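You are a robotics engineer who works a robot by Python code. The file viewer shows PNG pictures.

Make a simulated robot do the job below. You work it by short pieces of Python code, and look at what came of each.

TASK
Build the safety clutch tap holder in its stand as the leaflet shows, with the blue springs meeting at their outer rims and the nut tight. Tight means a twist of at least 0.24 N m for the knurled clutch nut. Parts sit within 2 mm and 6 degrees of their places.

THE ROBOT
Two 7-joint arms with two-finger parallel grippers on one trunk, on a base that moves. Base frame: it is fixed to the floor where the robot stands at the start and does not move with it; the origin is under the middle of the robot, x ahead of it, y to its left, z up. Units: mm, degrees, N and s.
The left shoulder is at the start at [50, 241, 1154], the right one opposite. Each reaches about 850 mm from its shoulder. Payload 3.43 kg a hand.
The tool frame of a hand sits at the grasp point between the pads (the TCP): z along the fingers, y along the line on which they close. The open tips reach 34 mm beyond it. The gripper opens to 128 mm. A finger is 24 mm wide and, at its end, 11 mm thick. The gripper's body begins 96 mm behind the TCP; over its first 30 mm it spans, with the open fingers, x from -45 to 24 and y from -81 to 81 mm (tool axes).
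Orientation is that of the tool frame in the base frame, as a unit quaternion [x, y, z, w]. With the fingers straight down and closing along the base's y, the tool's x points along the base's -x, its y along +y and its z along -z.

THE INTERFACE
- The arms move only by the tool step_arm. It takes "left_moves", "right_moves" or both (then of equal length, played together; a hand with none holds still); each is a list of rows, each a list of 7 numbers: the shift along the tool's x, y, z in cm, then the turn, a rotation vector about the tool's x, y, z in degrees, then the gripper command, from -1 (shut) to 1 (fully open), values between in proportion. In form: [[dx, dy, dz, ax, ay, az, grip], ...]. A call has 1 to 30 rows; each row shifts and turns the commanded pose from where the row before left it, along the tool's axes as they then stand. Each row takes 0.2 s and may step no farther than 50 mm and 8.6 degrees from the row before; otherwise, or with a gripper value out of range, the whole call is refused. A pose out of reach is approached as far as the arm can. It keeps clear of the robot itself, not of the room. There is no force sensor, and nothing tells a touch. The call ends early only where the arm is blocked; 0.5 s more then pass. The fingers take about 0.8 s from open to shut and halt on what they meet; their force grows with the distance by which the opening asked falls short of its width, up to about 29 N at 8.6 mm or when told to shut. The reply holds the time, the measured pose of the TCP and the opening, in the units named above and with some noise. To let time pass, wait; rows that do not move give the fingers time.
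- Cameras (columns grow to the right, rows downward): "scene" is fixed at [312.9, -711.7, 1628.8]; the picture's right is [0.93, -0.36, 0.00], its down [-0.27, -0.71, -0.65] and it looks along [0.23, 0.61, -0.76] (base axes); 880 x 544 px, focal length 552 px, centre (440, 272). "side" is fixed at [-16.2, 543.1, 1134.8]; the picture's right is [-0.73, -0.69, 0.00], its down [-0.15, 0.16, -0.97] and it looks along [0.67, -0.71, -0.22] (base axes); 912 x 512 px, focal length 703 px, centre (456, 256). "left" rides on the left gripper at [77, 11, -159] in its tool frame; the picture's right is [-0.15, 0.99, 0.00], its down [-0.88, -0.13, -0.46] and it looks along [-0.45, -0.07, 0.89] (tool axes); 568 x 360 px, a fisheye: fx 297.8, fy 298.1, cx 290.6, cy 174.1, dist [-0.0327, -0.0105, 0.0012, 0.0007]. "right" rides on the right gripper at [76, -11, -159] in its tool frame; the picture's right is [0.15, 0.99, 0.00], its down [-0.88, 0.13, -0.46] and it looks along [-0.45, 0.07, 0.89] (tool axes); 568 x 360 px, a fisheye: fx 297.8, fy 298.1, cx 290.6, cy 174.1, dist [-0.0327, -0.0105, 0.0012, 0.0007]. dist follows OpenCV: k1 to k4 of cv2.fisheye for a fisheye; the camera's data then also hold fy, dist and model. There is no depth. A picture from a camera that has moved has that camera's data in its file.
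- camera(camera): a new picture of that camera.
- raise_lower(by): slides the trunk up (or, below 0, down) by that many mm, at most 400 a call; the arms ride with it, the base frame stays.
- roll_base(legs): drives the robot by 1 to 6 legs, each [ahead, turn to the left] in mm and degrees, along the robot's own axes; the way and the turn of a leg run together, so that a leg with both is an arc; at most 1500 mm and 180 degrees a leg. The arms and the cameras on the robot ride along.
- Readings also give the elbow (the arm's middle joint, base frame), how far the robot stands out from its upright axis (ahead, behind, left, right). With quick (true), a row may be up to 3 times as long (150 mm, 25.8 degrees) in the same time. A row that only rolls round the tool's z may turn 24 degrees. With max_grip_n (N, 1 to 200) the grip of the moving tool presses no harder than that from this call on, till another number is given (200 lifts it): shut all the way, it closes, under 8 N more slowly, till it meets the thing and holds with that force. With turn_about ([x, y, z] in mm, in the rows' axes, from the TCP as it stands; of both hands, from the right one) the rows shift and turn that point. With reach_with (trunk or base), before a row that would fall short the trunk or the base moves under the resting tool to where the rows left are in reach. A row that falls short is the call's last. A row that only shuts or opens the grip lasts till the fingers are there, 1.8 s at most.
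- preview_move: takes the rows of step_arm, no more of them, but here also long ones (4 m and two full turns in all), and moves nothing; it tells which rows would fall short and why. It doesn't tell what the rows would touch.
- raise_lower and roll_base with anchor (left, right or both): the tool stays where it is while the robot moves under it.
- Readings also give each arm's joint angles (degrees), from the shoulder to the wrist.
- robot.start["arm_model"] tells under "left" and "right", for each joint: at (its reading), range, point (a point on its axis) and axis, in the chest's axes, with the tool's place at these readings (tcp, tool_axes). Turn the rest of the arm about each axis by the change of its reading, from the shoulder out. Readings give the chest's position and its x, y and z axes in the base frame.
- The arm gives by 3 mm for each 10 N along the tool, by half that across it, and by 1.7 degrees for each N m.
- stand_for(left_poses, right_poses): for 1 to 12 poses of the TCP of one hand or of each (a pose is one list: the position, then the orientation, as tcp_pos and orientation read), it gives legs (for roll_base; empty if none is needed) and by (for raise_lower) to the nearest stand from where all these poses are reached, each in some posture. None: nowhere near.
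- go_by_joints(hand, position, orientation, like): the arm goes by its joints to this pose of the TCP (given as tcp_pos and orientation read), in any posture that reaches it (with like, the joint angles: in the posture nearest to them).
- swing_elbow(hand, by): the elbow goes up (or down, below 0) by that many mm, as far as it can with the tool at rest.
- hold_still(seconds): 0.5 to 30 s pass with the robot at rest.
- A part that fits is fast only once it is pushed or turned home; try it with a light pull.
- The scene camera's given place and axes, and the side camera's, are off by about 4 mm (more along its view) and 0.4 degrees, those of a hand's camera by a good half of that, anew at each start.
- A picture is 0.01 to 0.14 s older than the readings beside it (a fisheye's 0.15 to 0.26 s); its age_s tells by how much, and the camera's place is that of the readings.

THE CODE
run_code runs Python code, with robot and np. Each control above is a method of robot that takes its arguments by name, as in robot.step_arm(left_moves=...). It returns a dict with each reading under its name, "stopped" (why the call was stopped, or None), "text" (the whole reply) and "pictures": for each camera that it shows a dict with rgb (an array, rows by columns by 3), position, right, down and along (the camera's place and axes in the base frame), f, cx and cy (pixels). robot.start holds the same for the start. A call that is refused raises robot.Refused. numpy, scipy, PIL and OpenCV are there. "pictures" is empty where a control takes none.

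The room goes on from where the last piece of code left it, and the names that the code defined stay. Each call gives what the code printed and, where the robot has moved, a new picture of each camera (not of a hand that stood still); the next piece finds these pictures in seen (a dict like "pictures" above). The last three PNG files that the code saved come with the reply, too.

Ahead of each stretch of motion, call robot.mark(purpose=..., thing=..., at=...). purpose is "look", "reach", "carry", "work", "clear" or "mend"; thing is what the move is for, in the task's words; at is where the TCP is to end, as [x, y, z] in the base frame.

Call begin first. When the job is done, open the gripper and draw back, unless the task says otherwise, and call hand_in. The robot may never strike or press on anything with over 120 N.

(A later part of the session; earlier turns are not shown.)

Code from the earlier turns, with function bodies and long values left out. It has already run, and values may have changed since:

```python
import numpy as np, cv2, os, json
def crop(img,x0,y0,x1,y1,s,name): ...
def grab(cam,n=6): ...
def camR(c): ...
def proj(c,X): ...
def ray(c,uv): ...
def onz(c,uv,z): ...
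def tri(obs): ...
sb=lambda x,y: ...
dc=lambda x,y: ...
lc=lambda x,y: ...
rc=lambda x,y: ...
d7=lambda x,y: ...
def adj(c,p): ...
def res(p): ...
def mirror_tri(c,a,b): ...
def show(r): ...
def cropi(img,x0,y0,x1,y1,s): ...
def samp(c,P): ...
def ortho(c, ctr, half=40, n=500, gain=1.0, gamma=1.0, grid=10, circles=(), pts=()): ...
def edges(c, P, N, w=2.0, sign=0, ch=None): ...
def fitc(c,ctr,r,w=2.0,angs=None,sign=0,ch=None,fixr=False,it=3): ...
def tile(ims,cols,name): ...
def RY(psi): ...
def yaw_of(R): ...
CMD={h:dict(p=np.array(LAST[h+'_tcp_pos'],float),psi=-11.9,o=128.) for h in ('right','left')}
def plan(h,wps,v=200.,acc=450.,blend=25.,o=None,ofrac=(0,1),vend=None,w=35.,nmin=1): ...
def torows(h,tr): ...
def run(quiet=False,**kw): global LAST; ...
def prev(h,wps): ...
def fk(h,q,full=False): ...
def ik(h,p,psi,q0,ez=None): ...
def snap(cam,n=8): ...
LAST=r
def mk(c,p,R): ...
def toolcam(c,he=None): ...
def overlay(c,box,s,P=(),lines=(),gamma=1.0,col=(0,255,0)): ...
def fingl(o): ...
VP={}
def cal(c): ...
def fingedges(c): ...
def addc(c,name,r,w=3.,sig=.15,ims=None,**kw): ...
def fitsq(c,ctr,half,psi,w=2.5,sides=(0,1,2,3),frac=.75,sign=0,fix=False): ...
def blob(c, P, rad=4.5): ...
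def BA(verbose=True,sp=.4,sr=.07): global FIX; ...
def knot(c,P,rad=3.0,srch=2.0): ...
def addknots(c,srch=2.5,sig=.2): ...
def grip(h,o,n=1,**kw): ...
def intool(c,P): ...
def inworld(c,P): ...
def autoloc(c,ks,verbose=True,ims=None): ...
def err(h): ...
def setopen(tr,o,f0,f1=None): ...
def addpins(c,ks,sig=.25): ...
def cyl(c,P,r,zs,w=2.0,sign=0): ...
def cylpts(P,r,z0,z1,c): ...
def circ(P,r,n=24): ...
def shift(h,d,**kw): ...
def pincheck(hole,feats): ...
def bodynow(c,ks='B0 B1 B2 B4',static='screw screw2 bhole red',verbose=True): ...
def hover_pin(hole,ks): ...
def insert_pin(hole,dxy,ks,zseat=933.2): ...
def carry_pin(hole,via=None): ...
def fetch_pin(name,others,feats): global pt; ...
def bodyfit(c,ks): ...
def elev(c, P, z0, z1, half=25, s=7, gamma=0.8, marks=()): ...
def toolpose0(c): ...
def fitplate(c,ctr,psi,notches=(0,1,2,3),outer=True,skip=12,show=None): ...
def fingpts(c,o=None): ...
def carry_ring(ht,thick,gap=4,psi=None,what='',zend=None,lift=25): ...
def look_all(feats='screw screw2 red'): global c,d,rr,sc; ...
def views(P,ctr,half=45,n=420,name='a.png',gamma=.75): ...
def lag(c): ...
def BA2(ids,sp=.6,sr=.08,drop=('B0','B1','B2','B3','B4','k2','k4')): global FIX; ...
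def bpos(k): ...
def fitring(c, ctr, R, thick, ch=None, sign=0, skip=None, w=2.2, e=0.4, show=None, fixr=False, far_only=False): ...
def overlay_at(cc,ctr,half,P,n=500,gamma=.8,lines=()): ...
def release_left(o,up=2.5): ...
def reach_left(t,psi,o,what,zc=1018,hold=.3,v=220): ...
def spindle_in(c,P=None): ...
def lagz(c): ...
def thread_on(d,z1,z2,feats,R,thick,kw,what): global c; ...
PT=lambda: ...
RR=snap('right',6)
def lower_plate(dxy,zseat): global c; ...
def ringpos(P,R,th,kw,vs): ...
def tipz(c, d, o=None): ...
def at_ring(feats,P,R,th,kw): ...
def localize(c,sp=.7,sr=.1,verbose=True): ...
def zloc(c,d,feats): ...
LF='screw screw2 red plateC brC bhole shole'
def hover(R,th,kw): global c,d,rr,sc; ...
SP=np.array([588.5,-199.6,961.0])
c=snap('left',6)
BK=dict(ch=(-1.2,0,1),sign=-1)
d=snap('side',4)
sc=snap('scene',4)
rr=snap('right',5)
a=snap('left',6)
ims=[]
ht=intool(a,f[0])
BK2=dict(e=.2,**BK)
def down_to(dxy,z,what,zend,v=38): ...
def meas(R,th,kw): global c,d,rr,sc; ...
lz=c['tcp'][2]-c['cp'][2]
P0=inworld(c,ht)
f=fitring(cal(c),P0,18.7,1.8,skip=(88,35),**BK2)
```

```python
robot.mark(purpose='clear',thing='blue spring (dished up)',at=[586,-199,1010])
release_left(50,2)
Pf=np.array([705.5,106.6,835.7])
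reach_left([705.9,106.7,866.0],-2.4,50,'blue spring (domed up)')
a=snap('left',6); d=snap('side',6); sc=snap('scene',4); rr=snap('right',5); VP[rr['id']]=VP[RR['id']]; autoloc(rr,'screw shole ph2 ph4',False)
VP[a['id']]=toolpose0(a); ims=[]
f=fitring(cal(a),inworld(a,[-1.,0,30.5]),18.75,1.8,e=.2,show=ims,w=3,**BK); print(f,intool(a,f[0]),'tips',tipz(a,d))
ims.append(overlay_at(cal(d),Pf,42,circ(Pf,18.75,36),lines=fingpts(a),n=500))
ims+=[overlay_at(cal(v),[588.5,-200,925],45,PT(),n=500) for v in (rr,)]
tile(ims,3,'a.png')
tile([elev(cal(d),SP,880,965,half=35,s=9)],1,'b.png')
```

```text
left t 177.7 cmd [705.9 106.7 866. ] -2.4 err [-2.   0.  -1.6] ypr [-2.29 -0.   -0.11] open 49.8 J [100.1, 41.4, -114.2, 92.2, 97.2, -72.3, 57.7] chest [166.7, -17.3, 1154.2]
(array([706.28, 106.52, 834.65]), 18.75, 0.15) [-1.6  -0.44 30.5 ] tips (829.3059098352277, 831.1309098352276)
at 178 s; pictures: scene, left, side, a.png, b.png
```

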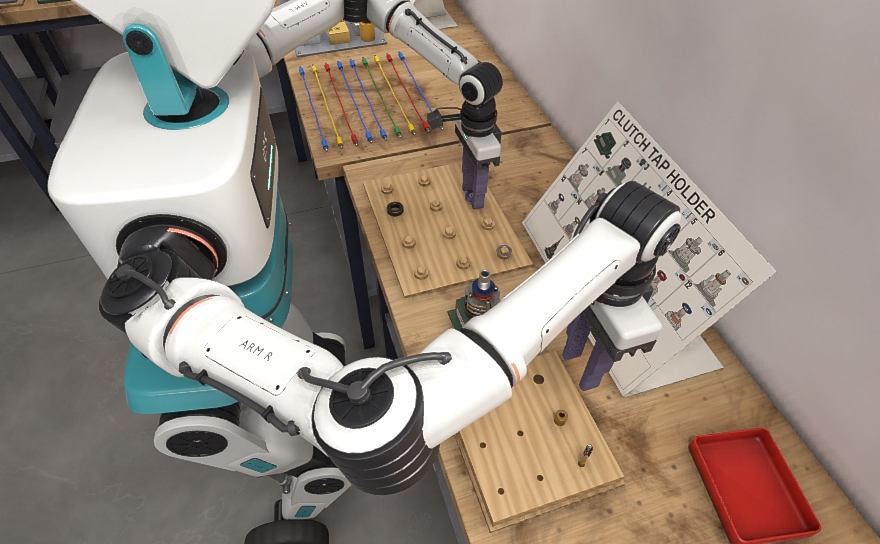

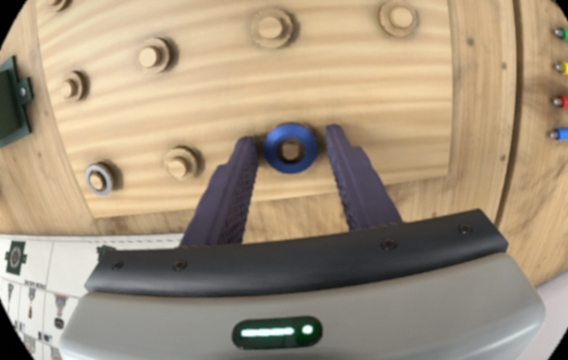

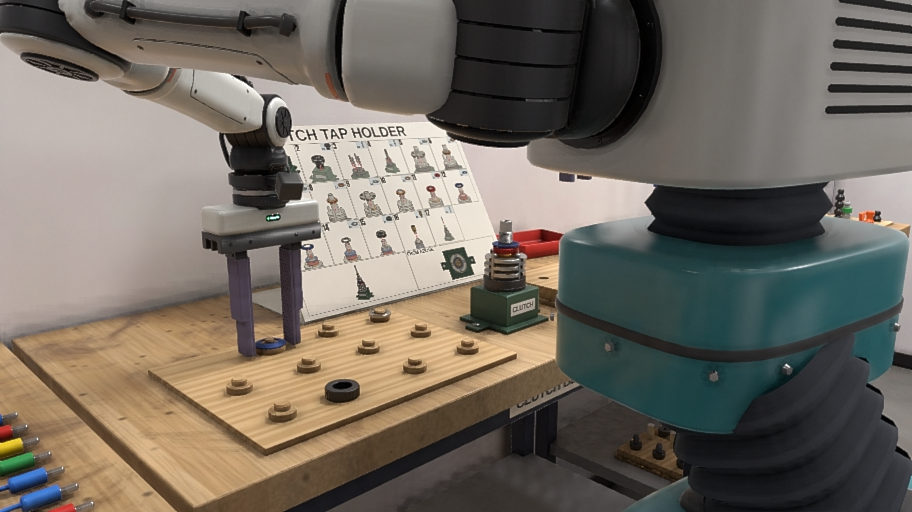

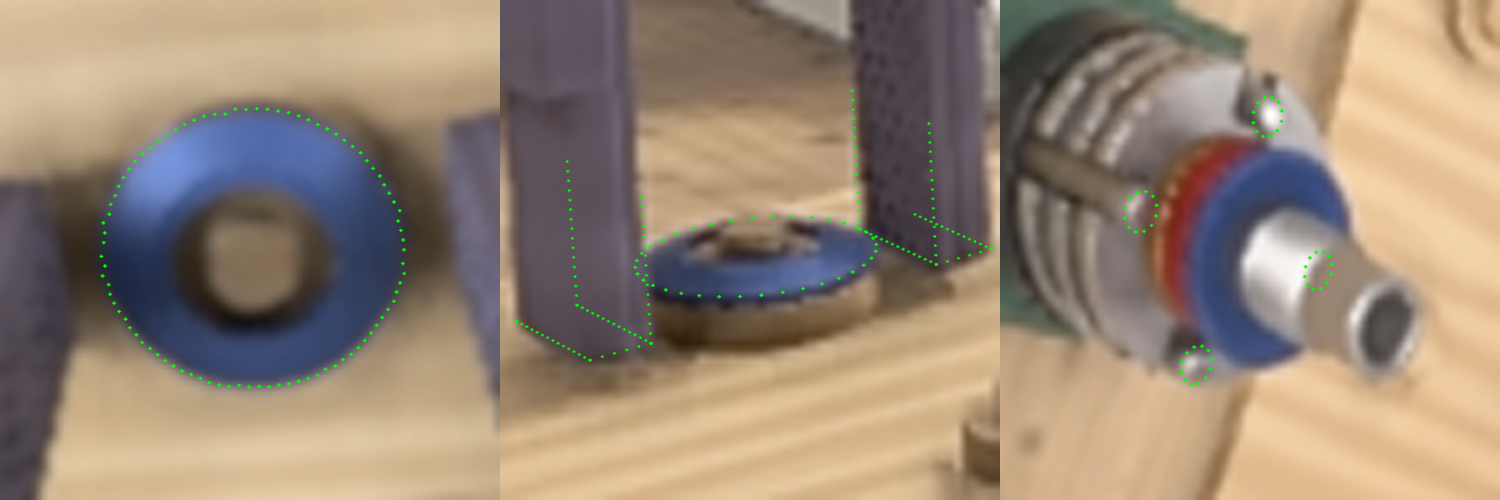

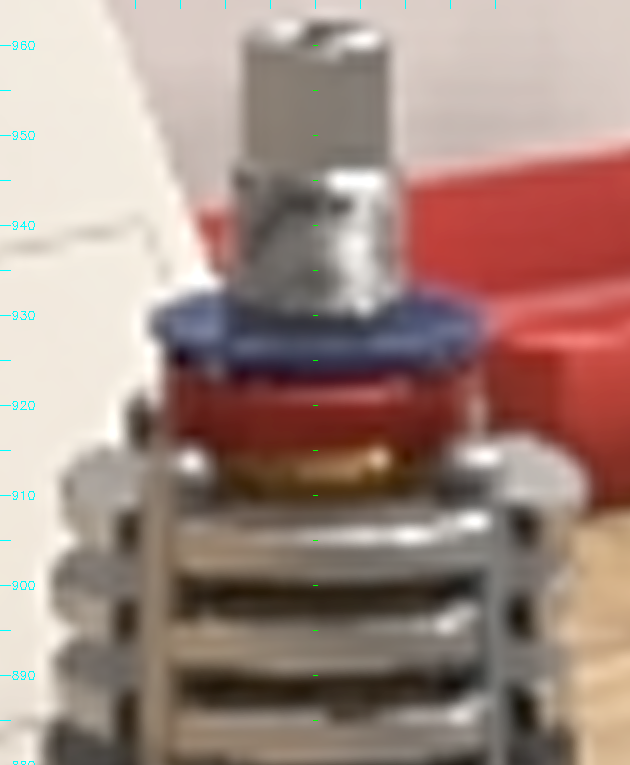

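```python
grip('left',0)
a=snap('left',6); VP[a['id']]=toolpose0(a); ims=[]
f=fitring(cal(a),inworld(a,[-1.5,0,29.5]),18.7,1.8,e=.2,show=ims,skip=(90-2.4,35),**BK); ht=intool(a,f[0]); print(f,ht)
tile(ims,1,'b.png')
if abs(LAST['left_opening']-37)<1.2:
    carry_ring(ht,2.5,gap=5,what='blue spring (domed up)',zend=964)
    off=hover(18.7,1.8,BK2)
```

```text
left t 178.7 cmd [705.9 106.7 866. ] -2.4 err [-2.1 -0.4 -1.3] ypr [-2.29 -0.   -0.11] open 36.8 J [100.1, 41.4, -114.2, 92.3, 97.2, -72.3, 57.8] chest [166.7, -17.4, 1154.2]
(array([706.87, 106.73, 835.86]), 18.78, 0.14) [-2.28  0.09 29.5 ]
left t 181.8 cmd [ 586.22 -199.59  998.  ] -2.4 err [-1.62  1.29  0.4 ] ypr [-2.29  0.    0.  ] open 36.8 J [110.2, -5.9, -101.7, 70.0, 113.5, -84.5, 82.4] chest [167.2, -18.0, 1153.3]
loc left 147 true [ 584.39 -199.36  998.17] true-cmd [-1.83  0.23  0.17] ypr [-2.33 -0.04  0.  ] n 13 max 0.75
  z: hand cam 998.8 side 996.5 reading 998.4
ring [ 586.69 -199.36  968.67] (array([ 587.03, -199.44,  968.67]), 18.5, 0.13) spindle [ 590.83 -199.94  961.  ] 0.36 off [ 4.14 -0.58 -7.67] side [-0.22 -0.15 -0.15]
at 182 s; pictures: scene, left, side, b.png, a.png
```

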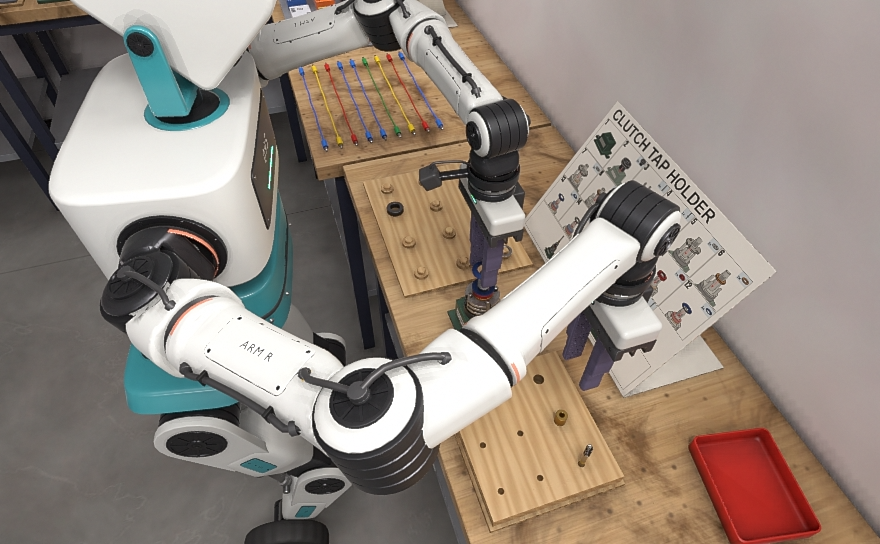

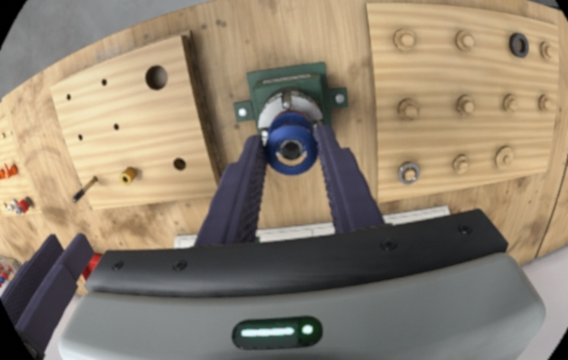

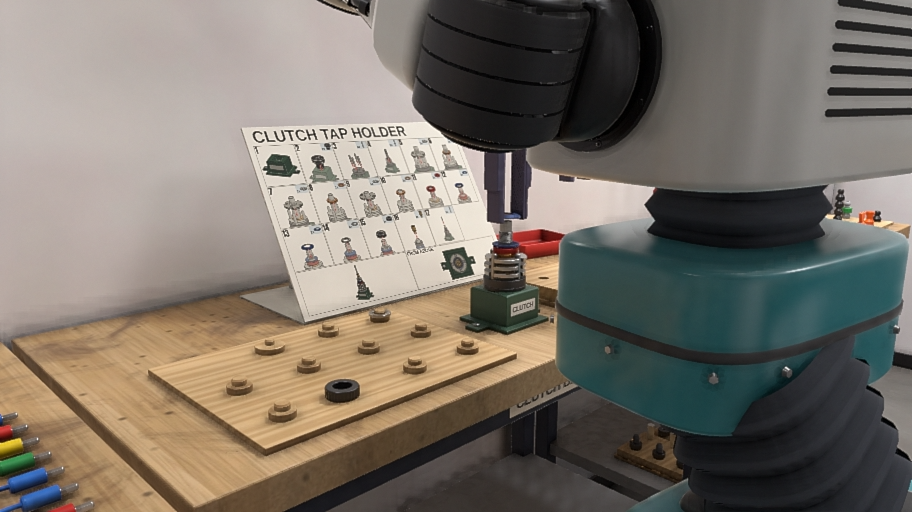

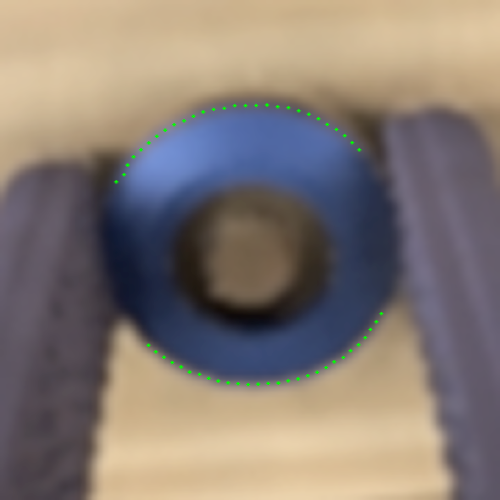

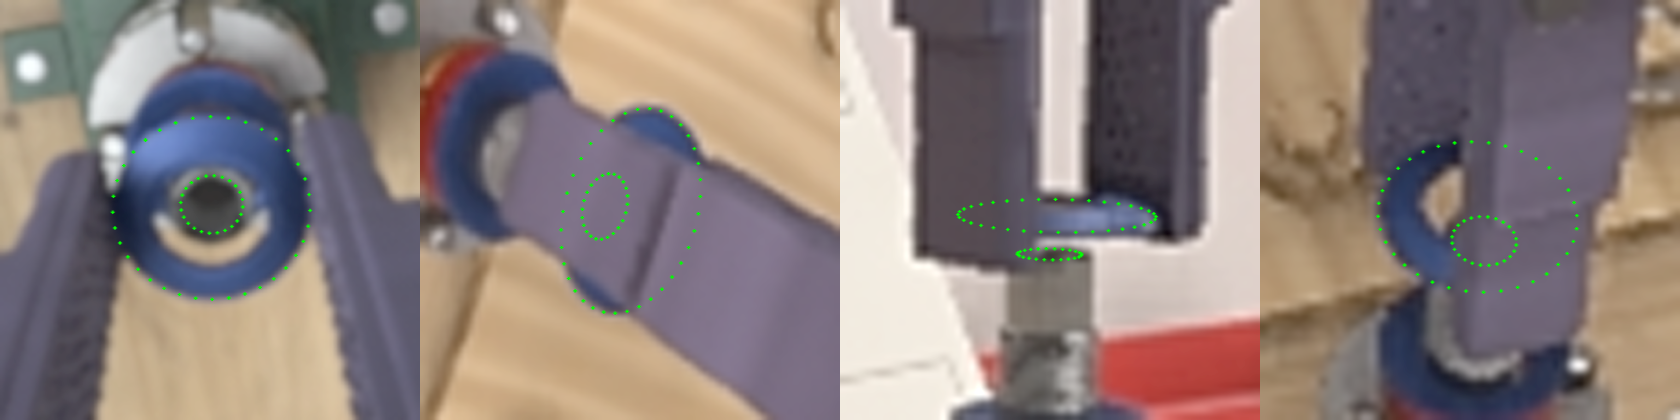

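```python
ht=np.array([-2.5,.08,29.3])
down_to([1.4,0.25],971,'blue spring (domed up)',965)
e=meas(18.7,1.8,BK2)
lz=c['tcp'][2]-c['cp'][2]; P0=inworld(c,ht); f=fitring(cal(c),P0,18.7,1.8,skip=(88,35),**BK2)
if np.linalg.norm(f[0]-P0)<.8 and lz<3.5:
    p=CMD['left']['p']; run(left=plan('left',[[p[0],p[1],964.8]],v=25))
    e=meas(18.7,1.8,BK2)
# washer
ims=[]
for z in (836,837,838):
    fs=[fitring(cal(v),[698.7,-63.8,z],15,3,ch=(-1,0,1.3),sign=-1,show=ims if z==837 else None) for v in (d,sc,c)]
    print(z,[(f[0][:2].round(1).tolist(),f[1],f[2]) for f in fs])
tile(ims,3,'b.png')
```

```text
left t 183.2 cmd [ 587.62 -199.34  971.  ] -2.4 err [-1.32 -2.06  0.7 ] ypr [-2.29  0.    0.  ] open 36.8 J [107.5, -6.4, -103.1, 70.3, 111.5, -82.3, 82.8] chest [167.1, -17.9, 1153.3]
loc left 149 true [ 586.29 -200.46  973.09] true-cmd [-1.33 -1.11  2.09] ypr [-2.31 -0.07  0.05] n 12 max 0.45
loc left 149 true [ 586.5  -200.51  972.46] true-cmd [-1.12 -1.16  1.46] ypr [-2.31 -0.02  0.04] n 12 max 0.76
tips [936.3 939.1] ring [ 589.01 -200.51  943.16] (array([ 589.16, -200.67,  943.16]), 18.51, 0.23) spindle (array([ 588.75, -199.83,  961.  ]), np.float64(0.11106207983030572)) off [-0.41  0.84]
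left t 183.9 cmd [ 587.62 -199.34  964.8 ] -2.4 err [-2.12 -1.26  1.5 ] ypr [-2.29  0.    0.  ] open 36.8 J [106.9, -6.3, -103.4, 70.6, 111.0, -81.8, 83.1] chest [167.0, -18.0, 1153.3]
loc left 151 true [ 586.36 -200.7   967.59] true-cmd [-1.26 -1.35  2.79] ypr [-2.3  -0.05  0.06] n 12 max 0.78
loc left 151 true [ 586.59 -200.68  966.92] true-cmd [-1.03 -1.33  2.12] ypr [-2.31  0.    0.01] n 12 max 1.00
tips [930.7 933.6] ring [ 589.09 -200.69  937.62] (array([ 587.77, -200.2 ,  937.62]), 19.86, 0.58) spindle (array([ 588.95, -199.98,  961.  ]), np.float64(0.07535450368114534)) off [1.18 0.22]
836 [([699.7, -63.0], 14.87, 0.68), ([698.6, -65.0], 15.13, 0.33), ([699.9, -63.2], 15.03, 0.31)]
837 [([700.0, -64.5], 13.85, 0.29), ([698.0, -65.7], 14.99, 0.42), ([699.3, -63.6], 14.98, 0.3)]
838 [([697.6, -62.4], 13.81, 0.24), ([699.3, -62.2], 16.2, 0.23), ([698.6, -64.0], 14.93, 0.3)]
at 184 s; pictures: scene, left, side, a.png, b.png
```

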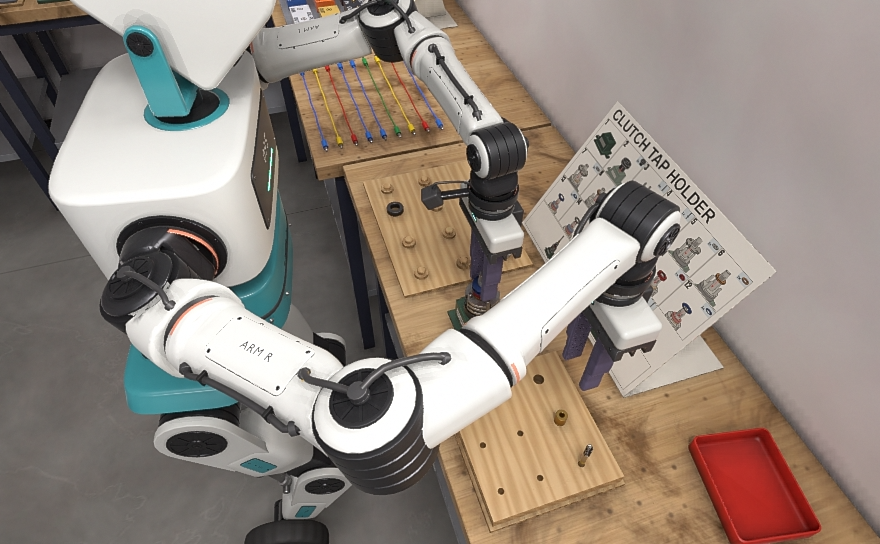

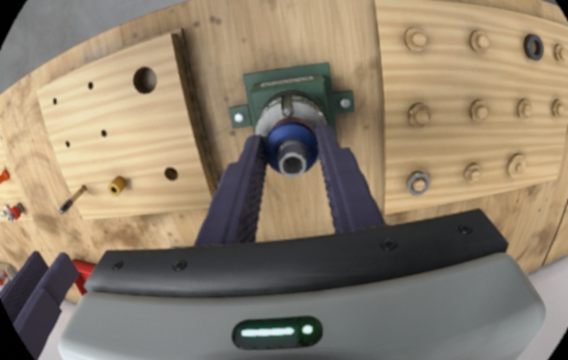

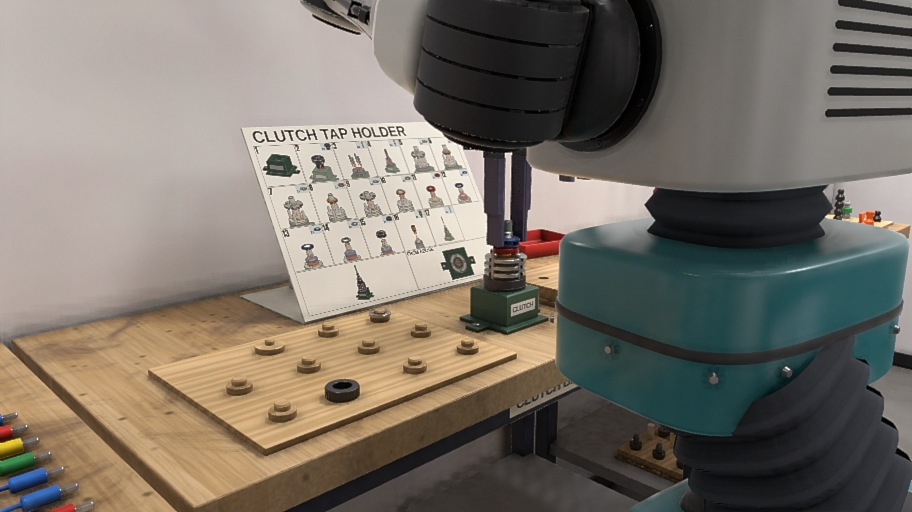

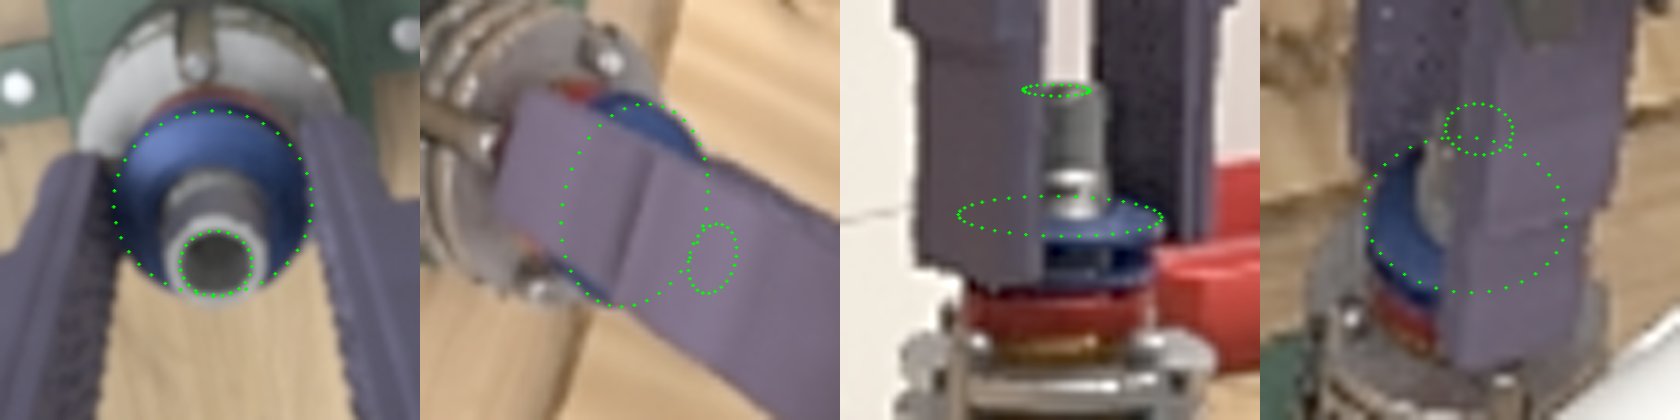

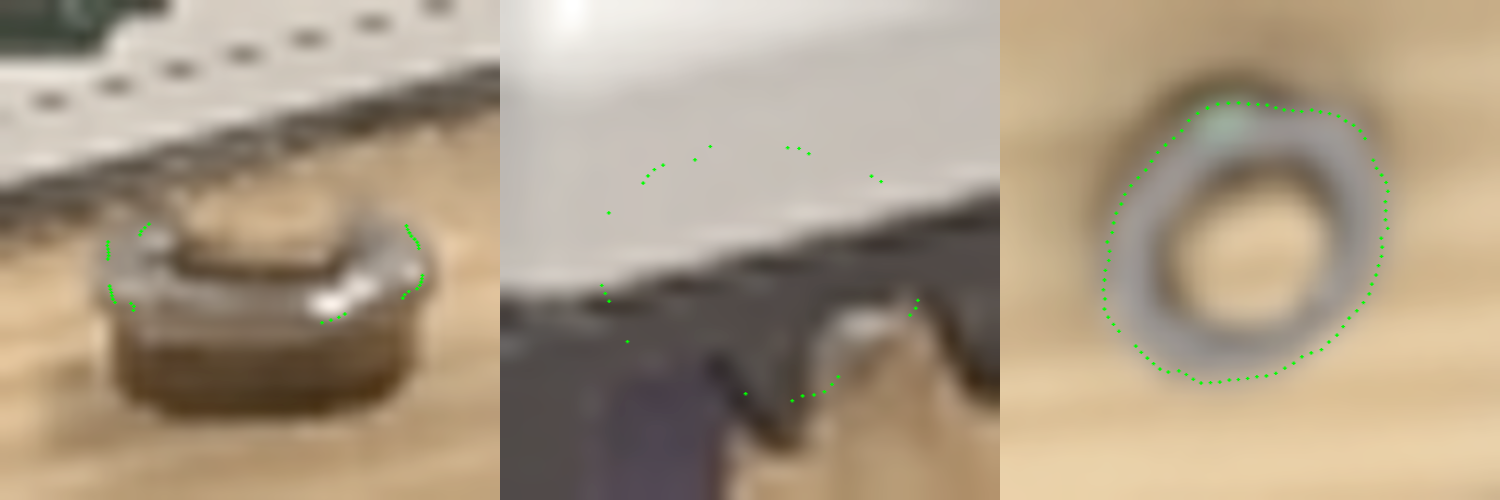

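```python
print(onz(cal(sc),np.array([[522,226],[625,393]],float),817.5))
robot.mark(purpose='clear',thing='blue spring (domed up)',at=[587,-199,1010])
release_left(45,1.5)
Pw=np.array([699.3,-63.7,836.7]); WK=dict(ch=(-1,0,1.3),sign=-1)
reach_left([699.8,-63.3,867.2],-2.4,43,'grey washer')
a=snap('left',6); d=snap('side',6); sc=snap('scene',4); rr=snap('right',5); VP[rr['id']]=VP[RR['id']]; autoloc(rr,'screw shole ph2 ph4',False)
VP[a['id']]=toolpose0(a); ims=[]
f=fitring(cal(a),inworld(a,[-1.,0,30.]),15,3,show=ims,w=3,**WK); print(f,intool(a,f[0]),'tips',tipz(a,d))
ims.append(overlay_at(cal(d),Pw,42,circ(Pw,15,36),lines=fingpts(a),n=500))
ims+=[overlay_at(cal(v),[588.5,-200,925],45,PT(),n=500) for v in (rr,)]
tile(ims,3,'a.png')
tile([elev(cal(d),SP,880,965,half=35,s=9)],1,'b.png')
```

```text
[[ 772.31    1.78  817.5 ]
 [ 759.14 -405.97  817.5 ]]
left t 187.9 cmd [699.8 -63.3 867.2] -2.4 err [-2.2 -1.3  1.3] ypr [-2.41  0.23 -0.  ] open 43.1 J [97.4, 13.3, -111.4, 73.2, 103.3, -73.5, 66.0] chest [167.1, -18.0, 1153.3]
(array([697.69, -63.15, 838.62]), 15.08, 0.36) [ 0.99  1.24 30.  ] tips (832.0514204616743, 834.5764204616743)
at 188 s; pictures: scene, left, side, a.png, b.png
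```

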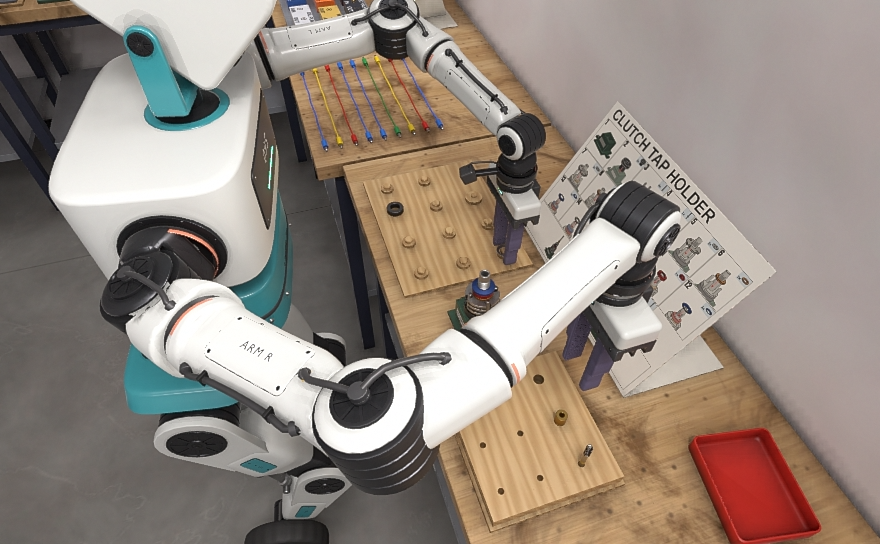

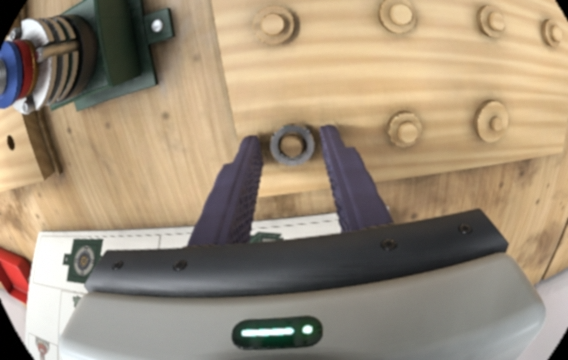

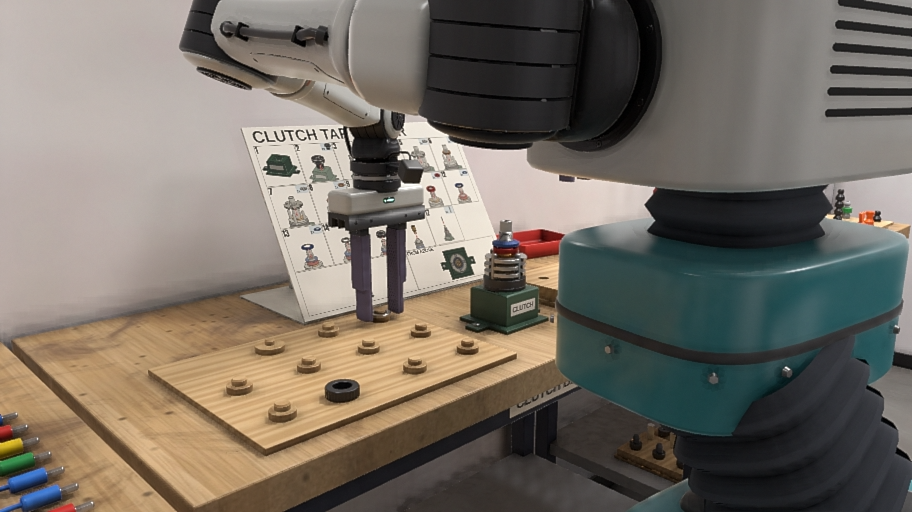

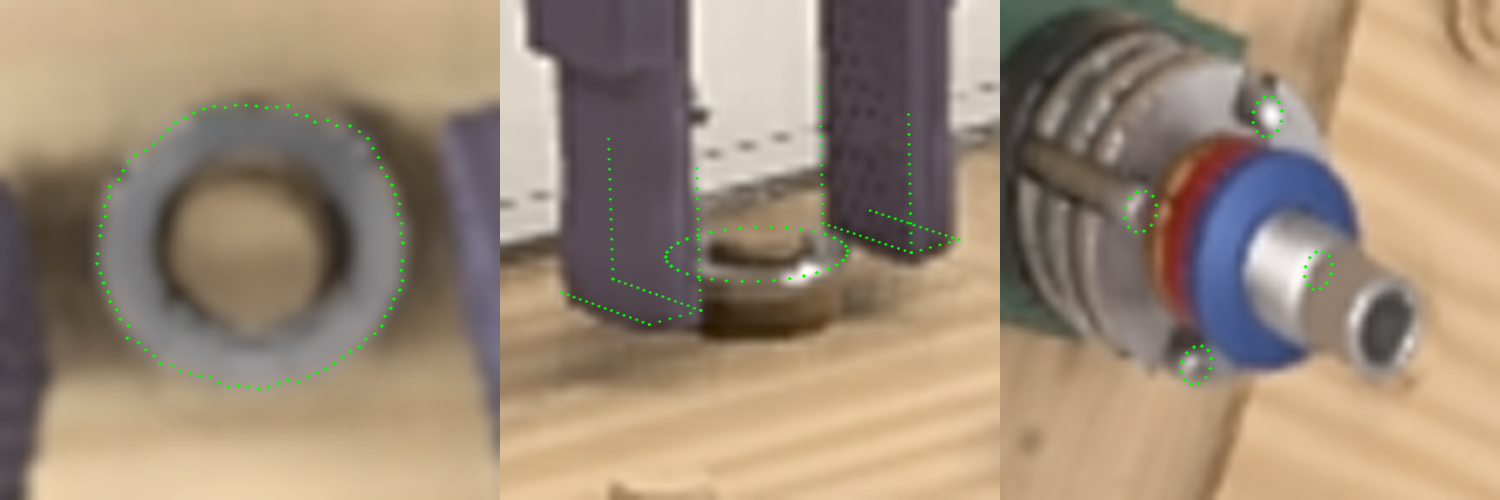

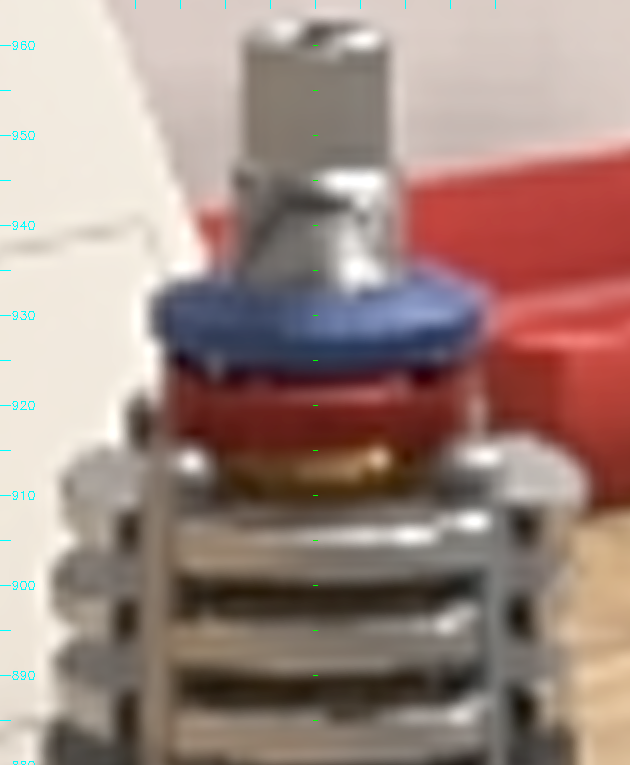

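```python
grip('left',0)
a=snap('left',6); VP[a['id']]=toolpose0(a); ims=[]
f=fitring(cal(a),inworld(a,[0.5,0,30.4]),15,3,show=ims,skip=(90-2.4,40),**WK); ht=intool(a,f[0]); print(f,ht)
g=fitc(cal(a),inworld(a,ht),10.3,1.5,sign=1); print(intool(a,g[0]),g[1:3])
tile(ims,1,'b.png')
if abs(LAST['left_opening']-29)<2:
    ht[1]=0.08
    carry_ring(ht,3,gap=5,what='grey washer',zend=967)
    off=hover(15,3,WK)
```

```text
left t 189.1 cmd [699.8 -63.3 867.2] -2.4 err [-2.1 -1.3  1.5] ypr [-2.41  0.23 -0.  ] open 30.0 J [97.4, 13.4, -111.4, 73.2, 103.3, -73.5, 66.1] chest [167.2, -18.0, 1153.3]
(array([699.88, -64.3 , 838.34]), 15.06, 0.29) [-1.14  0.14 30.4 ]
[-1.54  0.28 30.4 ] (np.float64(10.402369229883611), np.float64(0.4072594143350293))
left t 191.5 cmd [ 587.35 -199.63  999.4 ] -2.4 err [-2.95  0.23 -1.8 ] ypr [-2.41  0.23 -0.  ] open 30.0 J [109.5, -6.2, -101.2, 69.5, 113.1, -84.9, 82.2] chest [167.0, -17.7, 1154.9]
loc left 156 true [ 585.13 -200.61  999.22] true-cmd [-2.22 -0.98 -0.18] ypr [-2.39  0.32 -0.09] n 13 max 1.14
  z: hand cam 1000.2 side 996.4 reading 997.6
ring [ 586.11 -200.62  968.82] (array([ 586.71, -200.77,  968.82]), 14.63, 0.12) spindle [ 590.5  -200.01  961.  ] 0.27 off [ 4.39  0.61 -7.82] side [-0.25 -0.15 -0.15]
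at 191 s; pictures: scene, left, side, b.png, a.png
```

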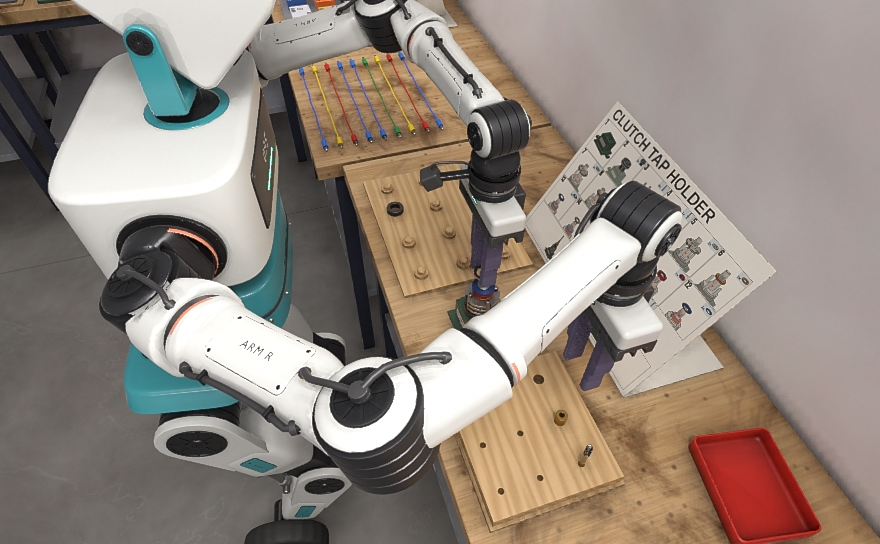

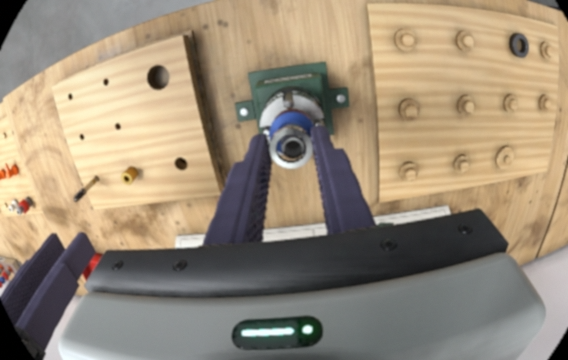

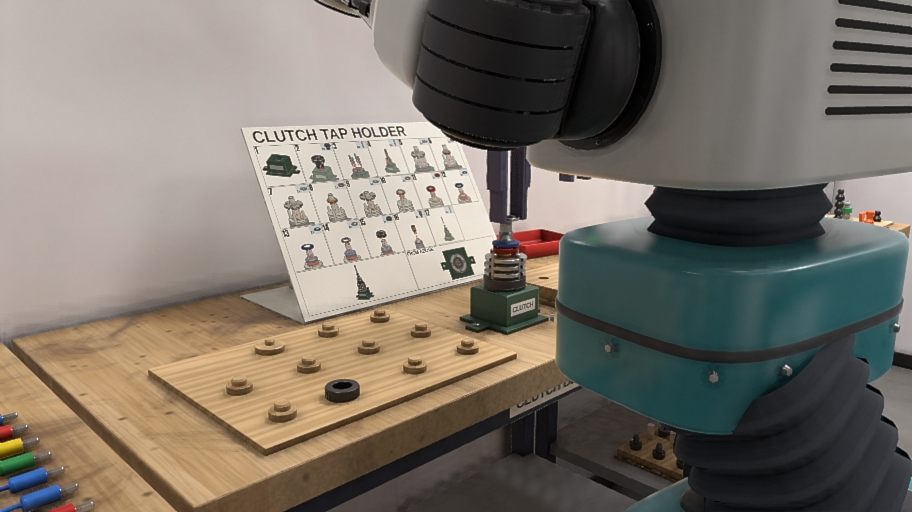

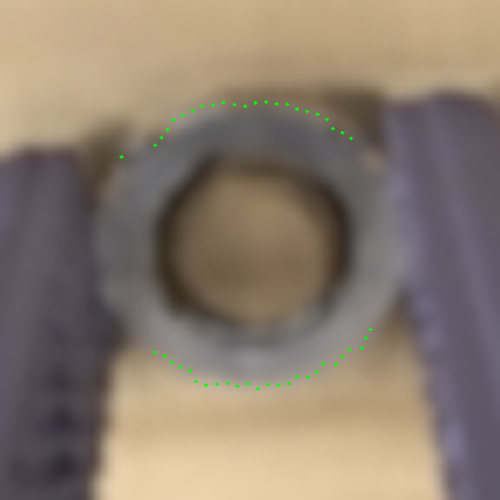

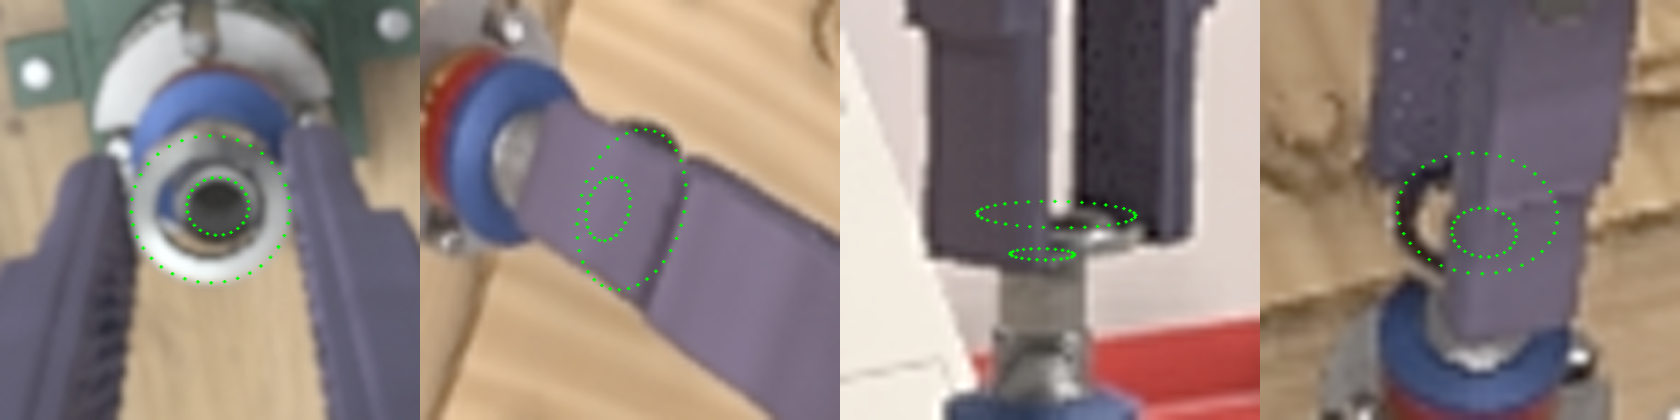

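```python
ims=[cv2.resize(v['rgb'][115:185,257:327],(700,700),interpolation=cv2.INTER_CUBIC) for v in (a,c)]
ims.append(cv2.resize(elev(cal(d),SP,940,990,half=25,s=14),(700,700)))
tile(ims,3,'a.png')
```

```text
at 191 s; pictures: none, as the robot has not moved
```

View /workdir/runs/start0/a.png

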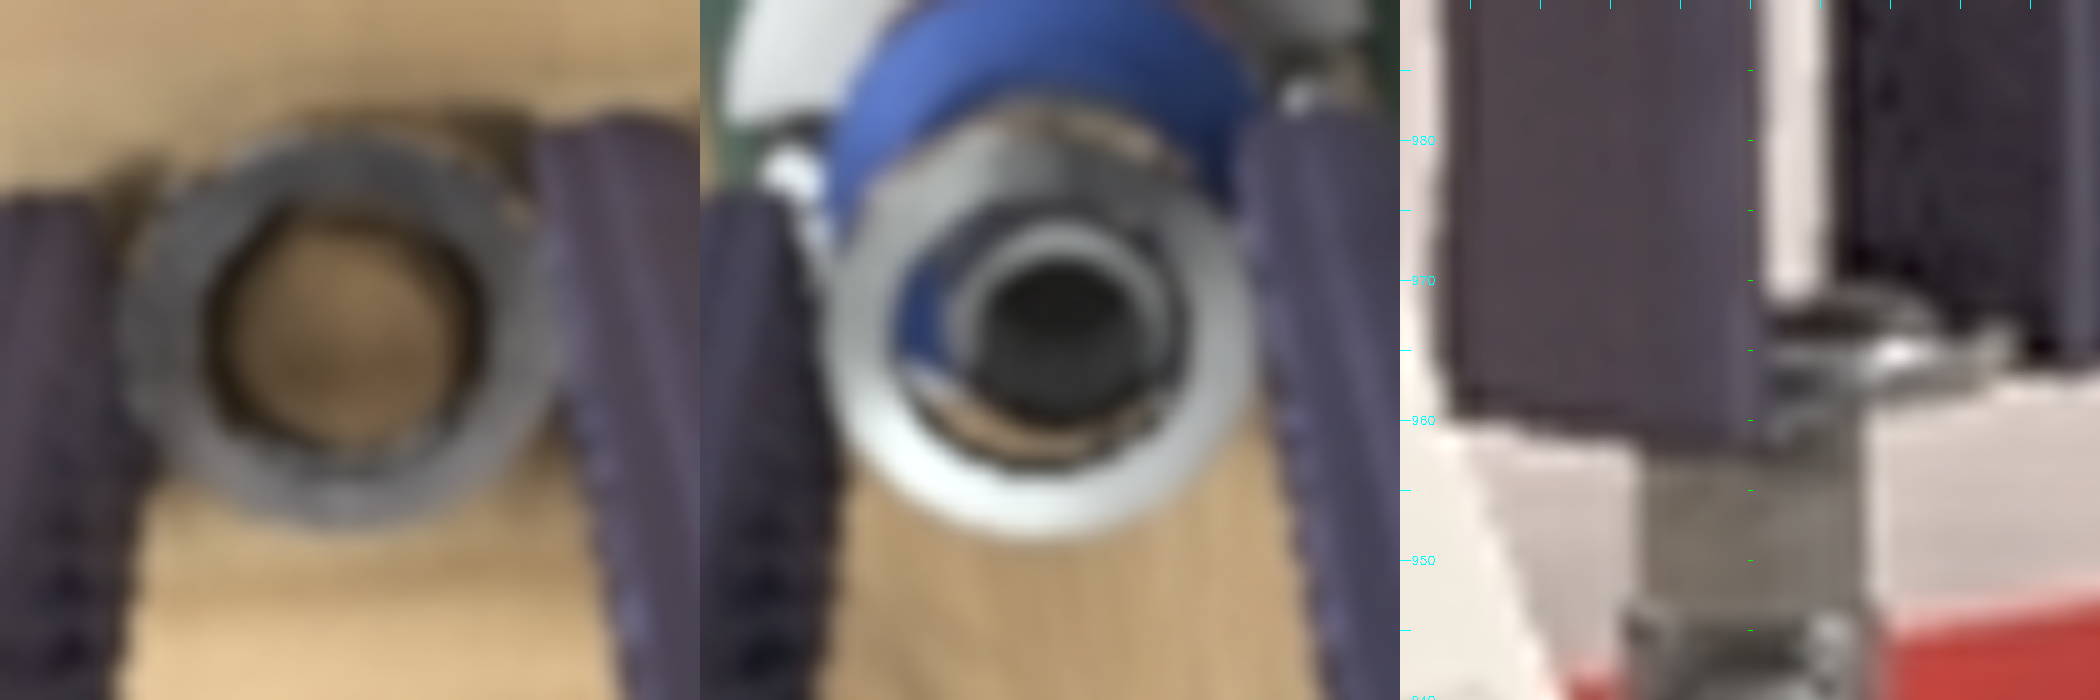

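```python
ht=np.array([-1.5,.08,30.5])
down_to([1.0,0.6],984.5,'grey washer',967)
e=meas(15,3,WK); print('predicted off',(spindle_in(c)[0]-inworld(c,ht))[:2])
```

```text
left t 192.4 cmd [ 588.35 -199.03  984.5 ] -2.4 err [-0.85 -1.77 -0.5 ] ypr [-2.41  0.11 -0.  ] open 30.0 J [108.1, -6.1, -102.0, 69.7, 111.9, -83.7, 82.2] chest [166.9, -17.7, 1154.9]
loc left 158 true [ 587.12 -199.92  984.92] true-cmd [-1.23 -0.88  0.42] ypr [-2.39  0.17 -0.01] n 12 max 0.18
loc left 158 true [ 587.33 -199.94  984.36] true-cmd [-1.03 -0.91 -0.14] ypr [-2.4   0.22 -0.02] n 12 max 0.40
tips [947.9 950.9] ring [ 588.71 -199.93  953.85] (array([ 588.89, -199.98,  953.85]), 14.74, 0.14) spindle (array([ 588.81, -199.91,  961.  ]), np.float64(0.08030705034013522)) off [-0.08  0.06]
predicted off [0.1  0.02]
at 192 s; pictures: scene, left, side, a.png
```

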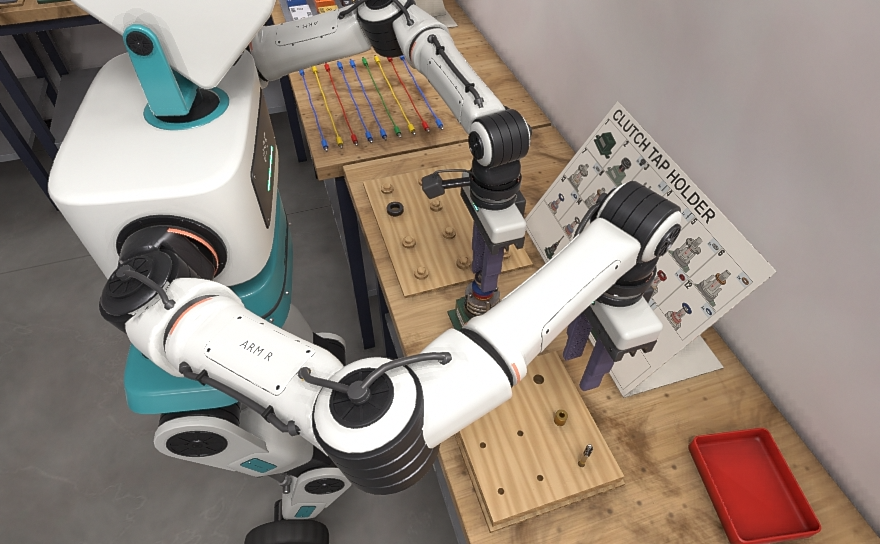

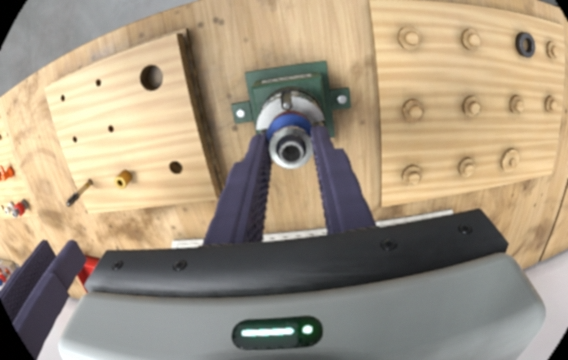

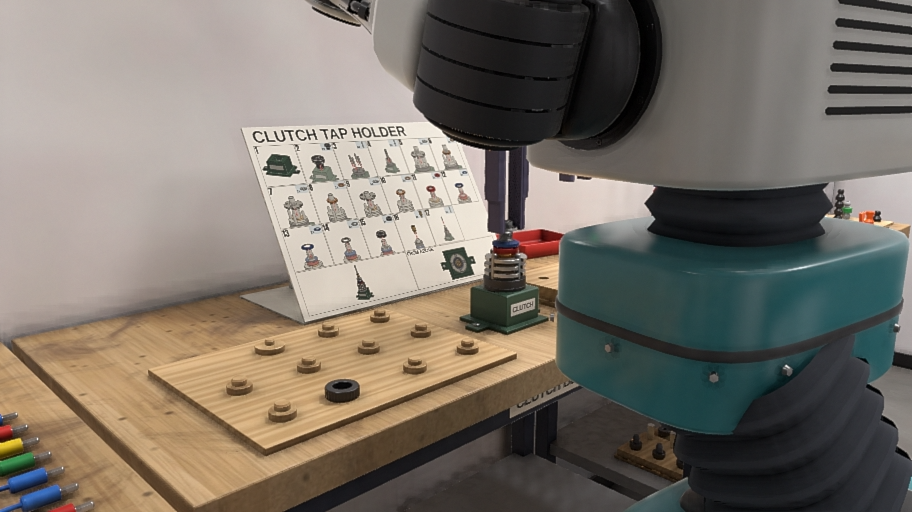

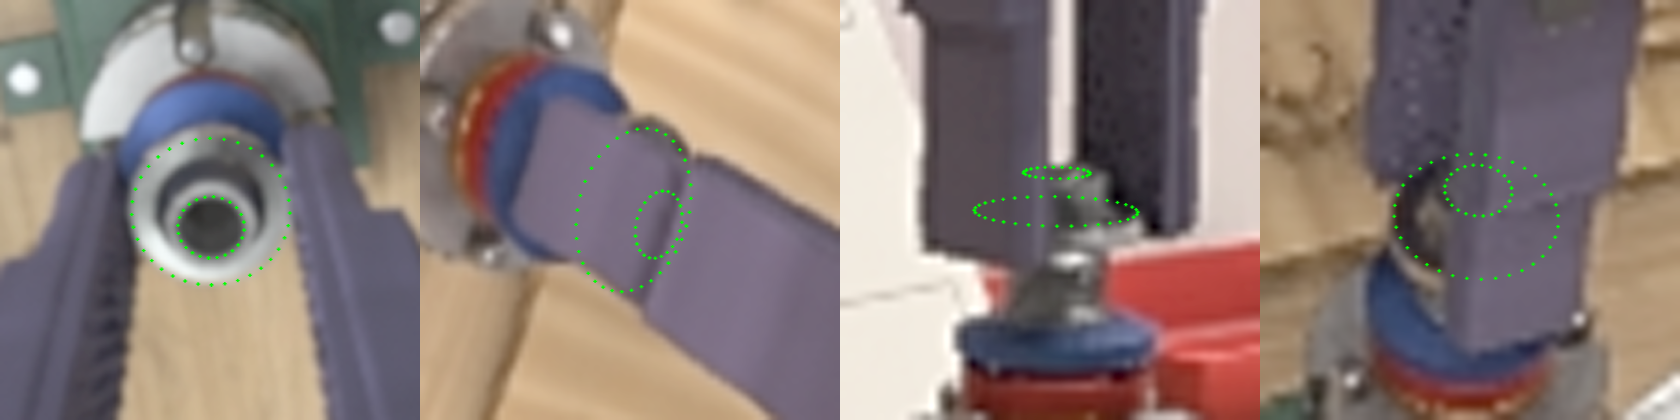

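```python
p=CMD['left']['p']; run(left=plan('left',[[p[0],p[1],968]],v=32,vend=(20,4)))
e=meas(15,3,WK)
NK=dict(ch=(1,1,.5),sign=1)
ims=[]
for z in (837,838,839):
    fs=[fitring(cal(v),[534.7,128.1,z],17.6,12,show=ims if z==838 else None,**NK) for v in (d,sc,c)]
    print(z,[(f[0][:2].round(1).tolist(),f[1],f[2]) for f in fs])
tile(ims,3,'b.png')
for j in robot.start['arm_model']['left'].items(): print(j)
```

```text
left t 193.6 cmd [ 588.35 -199.03  968.  ] -2.4 err [-2.05 -0.27  0.9 ] ypr [-2.29 -0.12 -0.11] open 30.0 J [107.8, -6.2, -104.0, 70.6, 112.1, -81.5, 82.6] chest [166.8, -17.0, 1153.3]
loc left 160 true [ 586.76 -199.73  969.81] true-cmd [-1.59 -0.7   1.81] ypr [-2.25 -0.17 -0.09] n 12 max 0.40
loc left 160 true [ 586.98 -199.77  969.27] true-cmd [-1.38 -0.74  1.27] ypr [-2.26 -0.11 -0.11] n 12 max 0.58
tips [933.8 935.8] ring [ 588.54 -199.81  938.78] (array([ 589.1 , -198.53,  938.78]), 16.49, 0.26) spindle (array([ 588.7 , -199.79,  961.  ]), np.float64(0.07569835214101936)) off [-0.4  -1.26]
837 [([536.4, 127.9], 17.38, 0.31), ([535.3, 130.3], 17.09, 0.3), ([535.1, 129.1], 16.89, 0.24)]
838 [([534.5, 129.2], 17.3, 0.31), ([535.1, 129.2], 17.06, 0.31), ([535.0, 128.1], 16.82, 0.23)]
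839 [([532.7, 130.6], 17.21, 0.31), ([534.8, 128.2], 17.04, 0.32), ([534.9, 127.1], 16.75, 0.23)]
('at', [122.79, 21.27, -101.09, 90.54, 120.31, -91.46, 66.75])
('range', [[-66.0, 170.0], [-23.0, 147.0], [-147.0, 147.0], [2.0, 144.0], [-164.0, 164.0], [-115.0, 115.0], [-172.0, 172.0]])
('point', [[50.0, 176.7, 0.0], [50.0, 241.1, 0.0], [122.9, 274.9, 46.9], [300.9, 335.3, 157.1], [354.7, 254.3, 169.7], [435.5, 67.1, 175.0], [435.6, 67.0, 120.0]])
('axis', [[0.0, -1.0, 0.0], [-0.5415, 0.0, 0.8407], [-0.7834, -0.3628, -0.5046], [0.4727, 0.1793, -0.8628], [-0.3961, 0.9178, -0.0263], [-0.9181, -0.3963, -0.0006], [-0.0009, 0.0006, 1.0]])
('slides', [False, False, False, False, False, False, False])
('tcp', [435.7, 66.9, -61.0])
('tool_axes', [[-1.0, -0.0017, -0.0009], [-0.0017, 1.0, -0.0006], [0.0009, -0.0006, -1.0]])
at 194 s; pictures: scene, left, side, a.png, b.png
```

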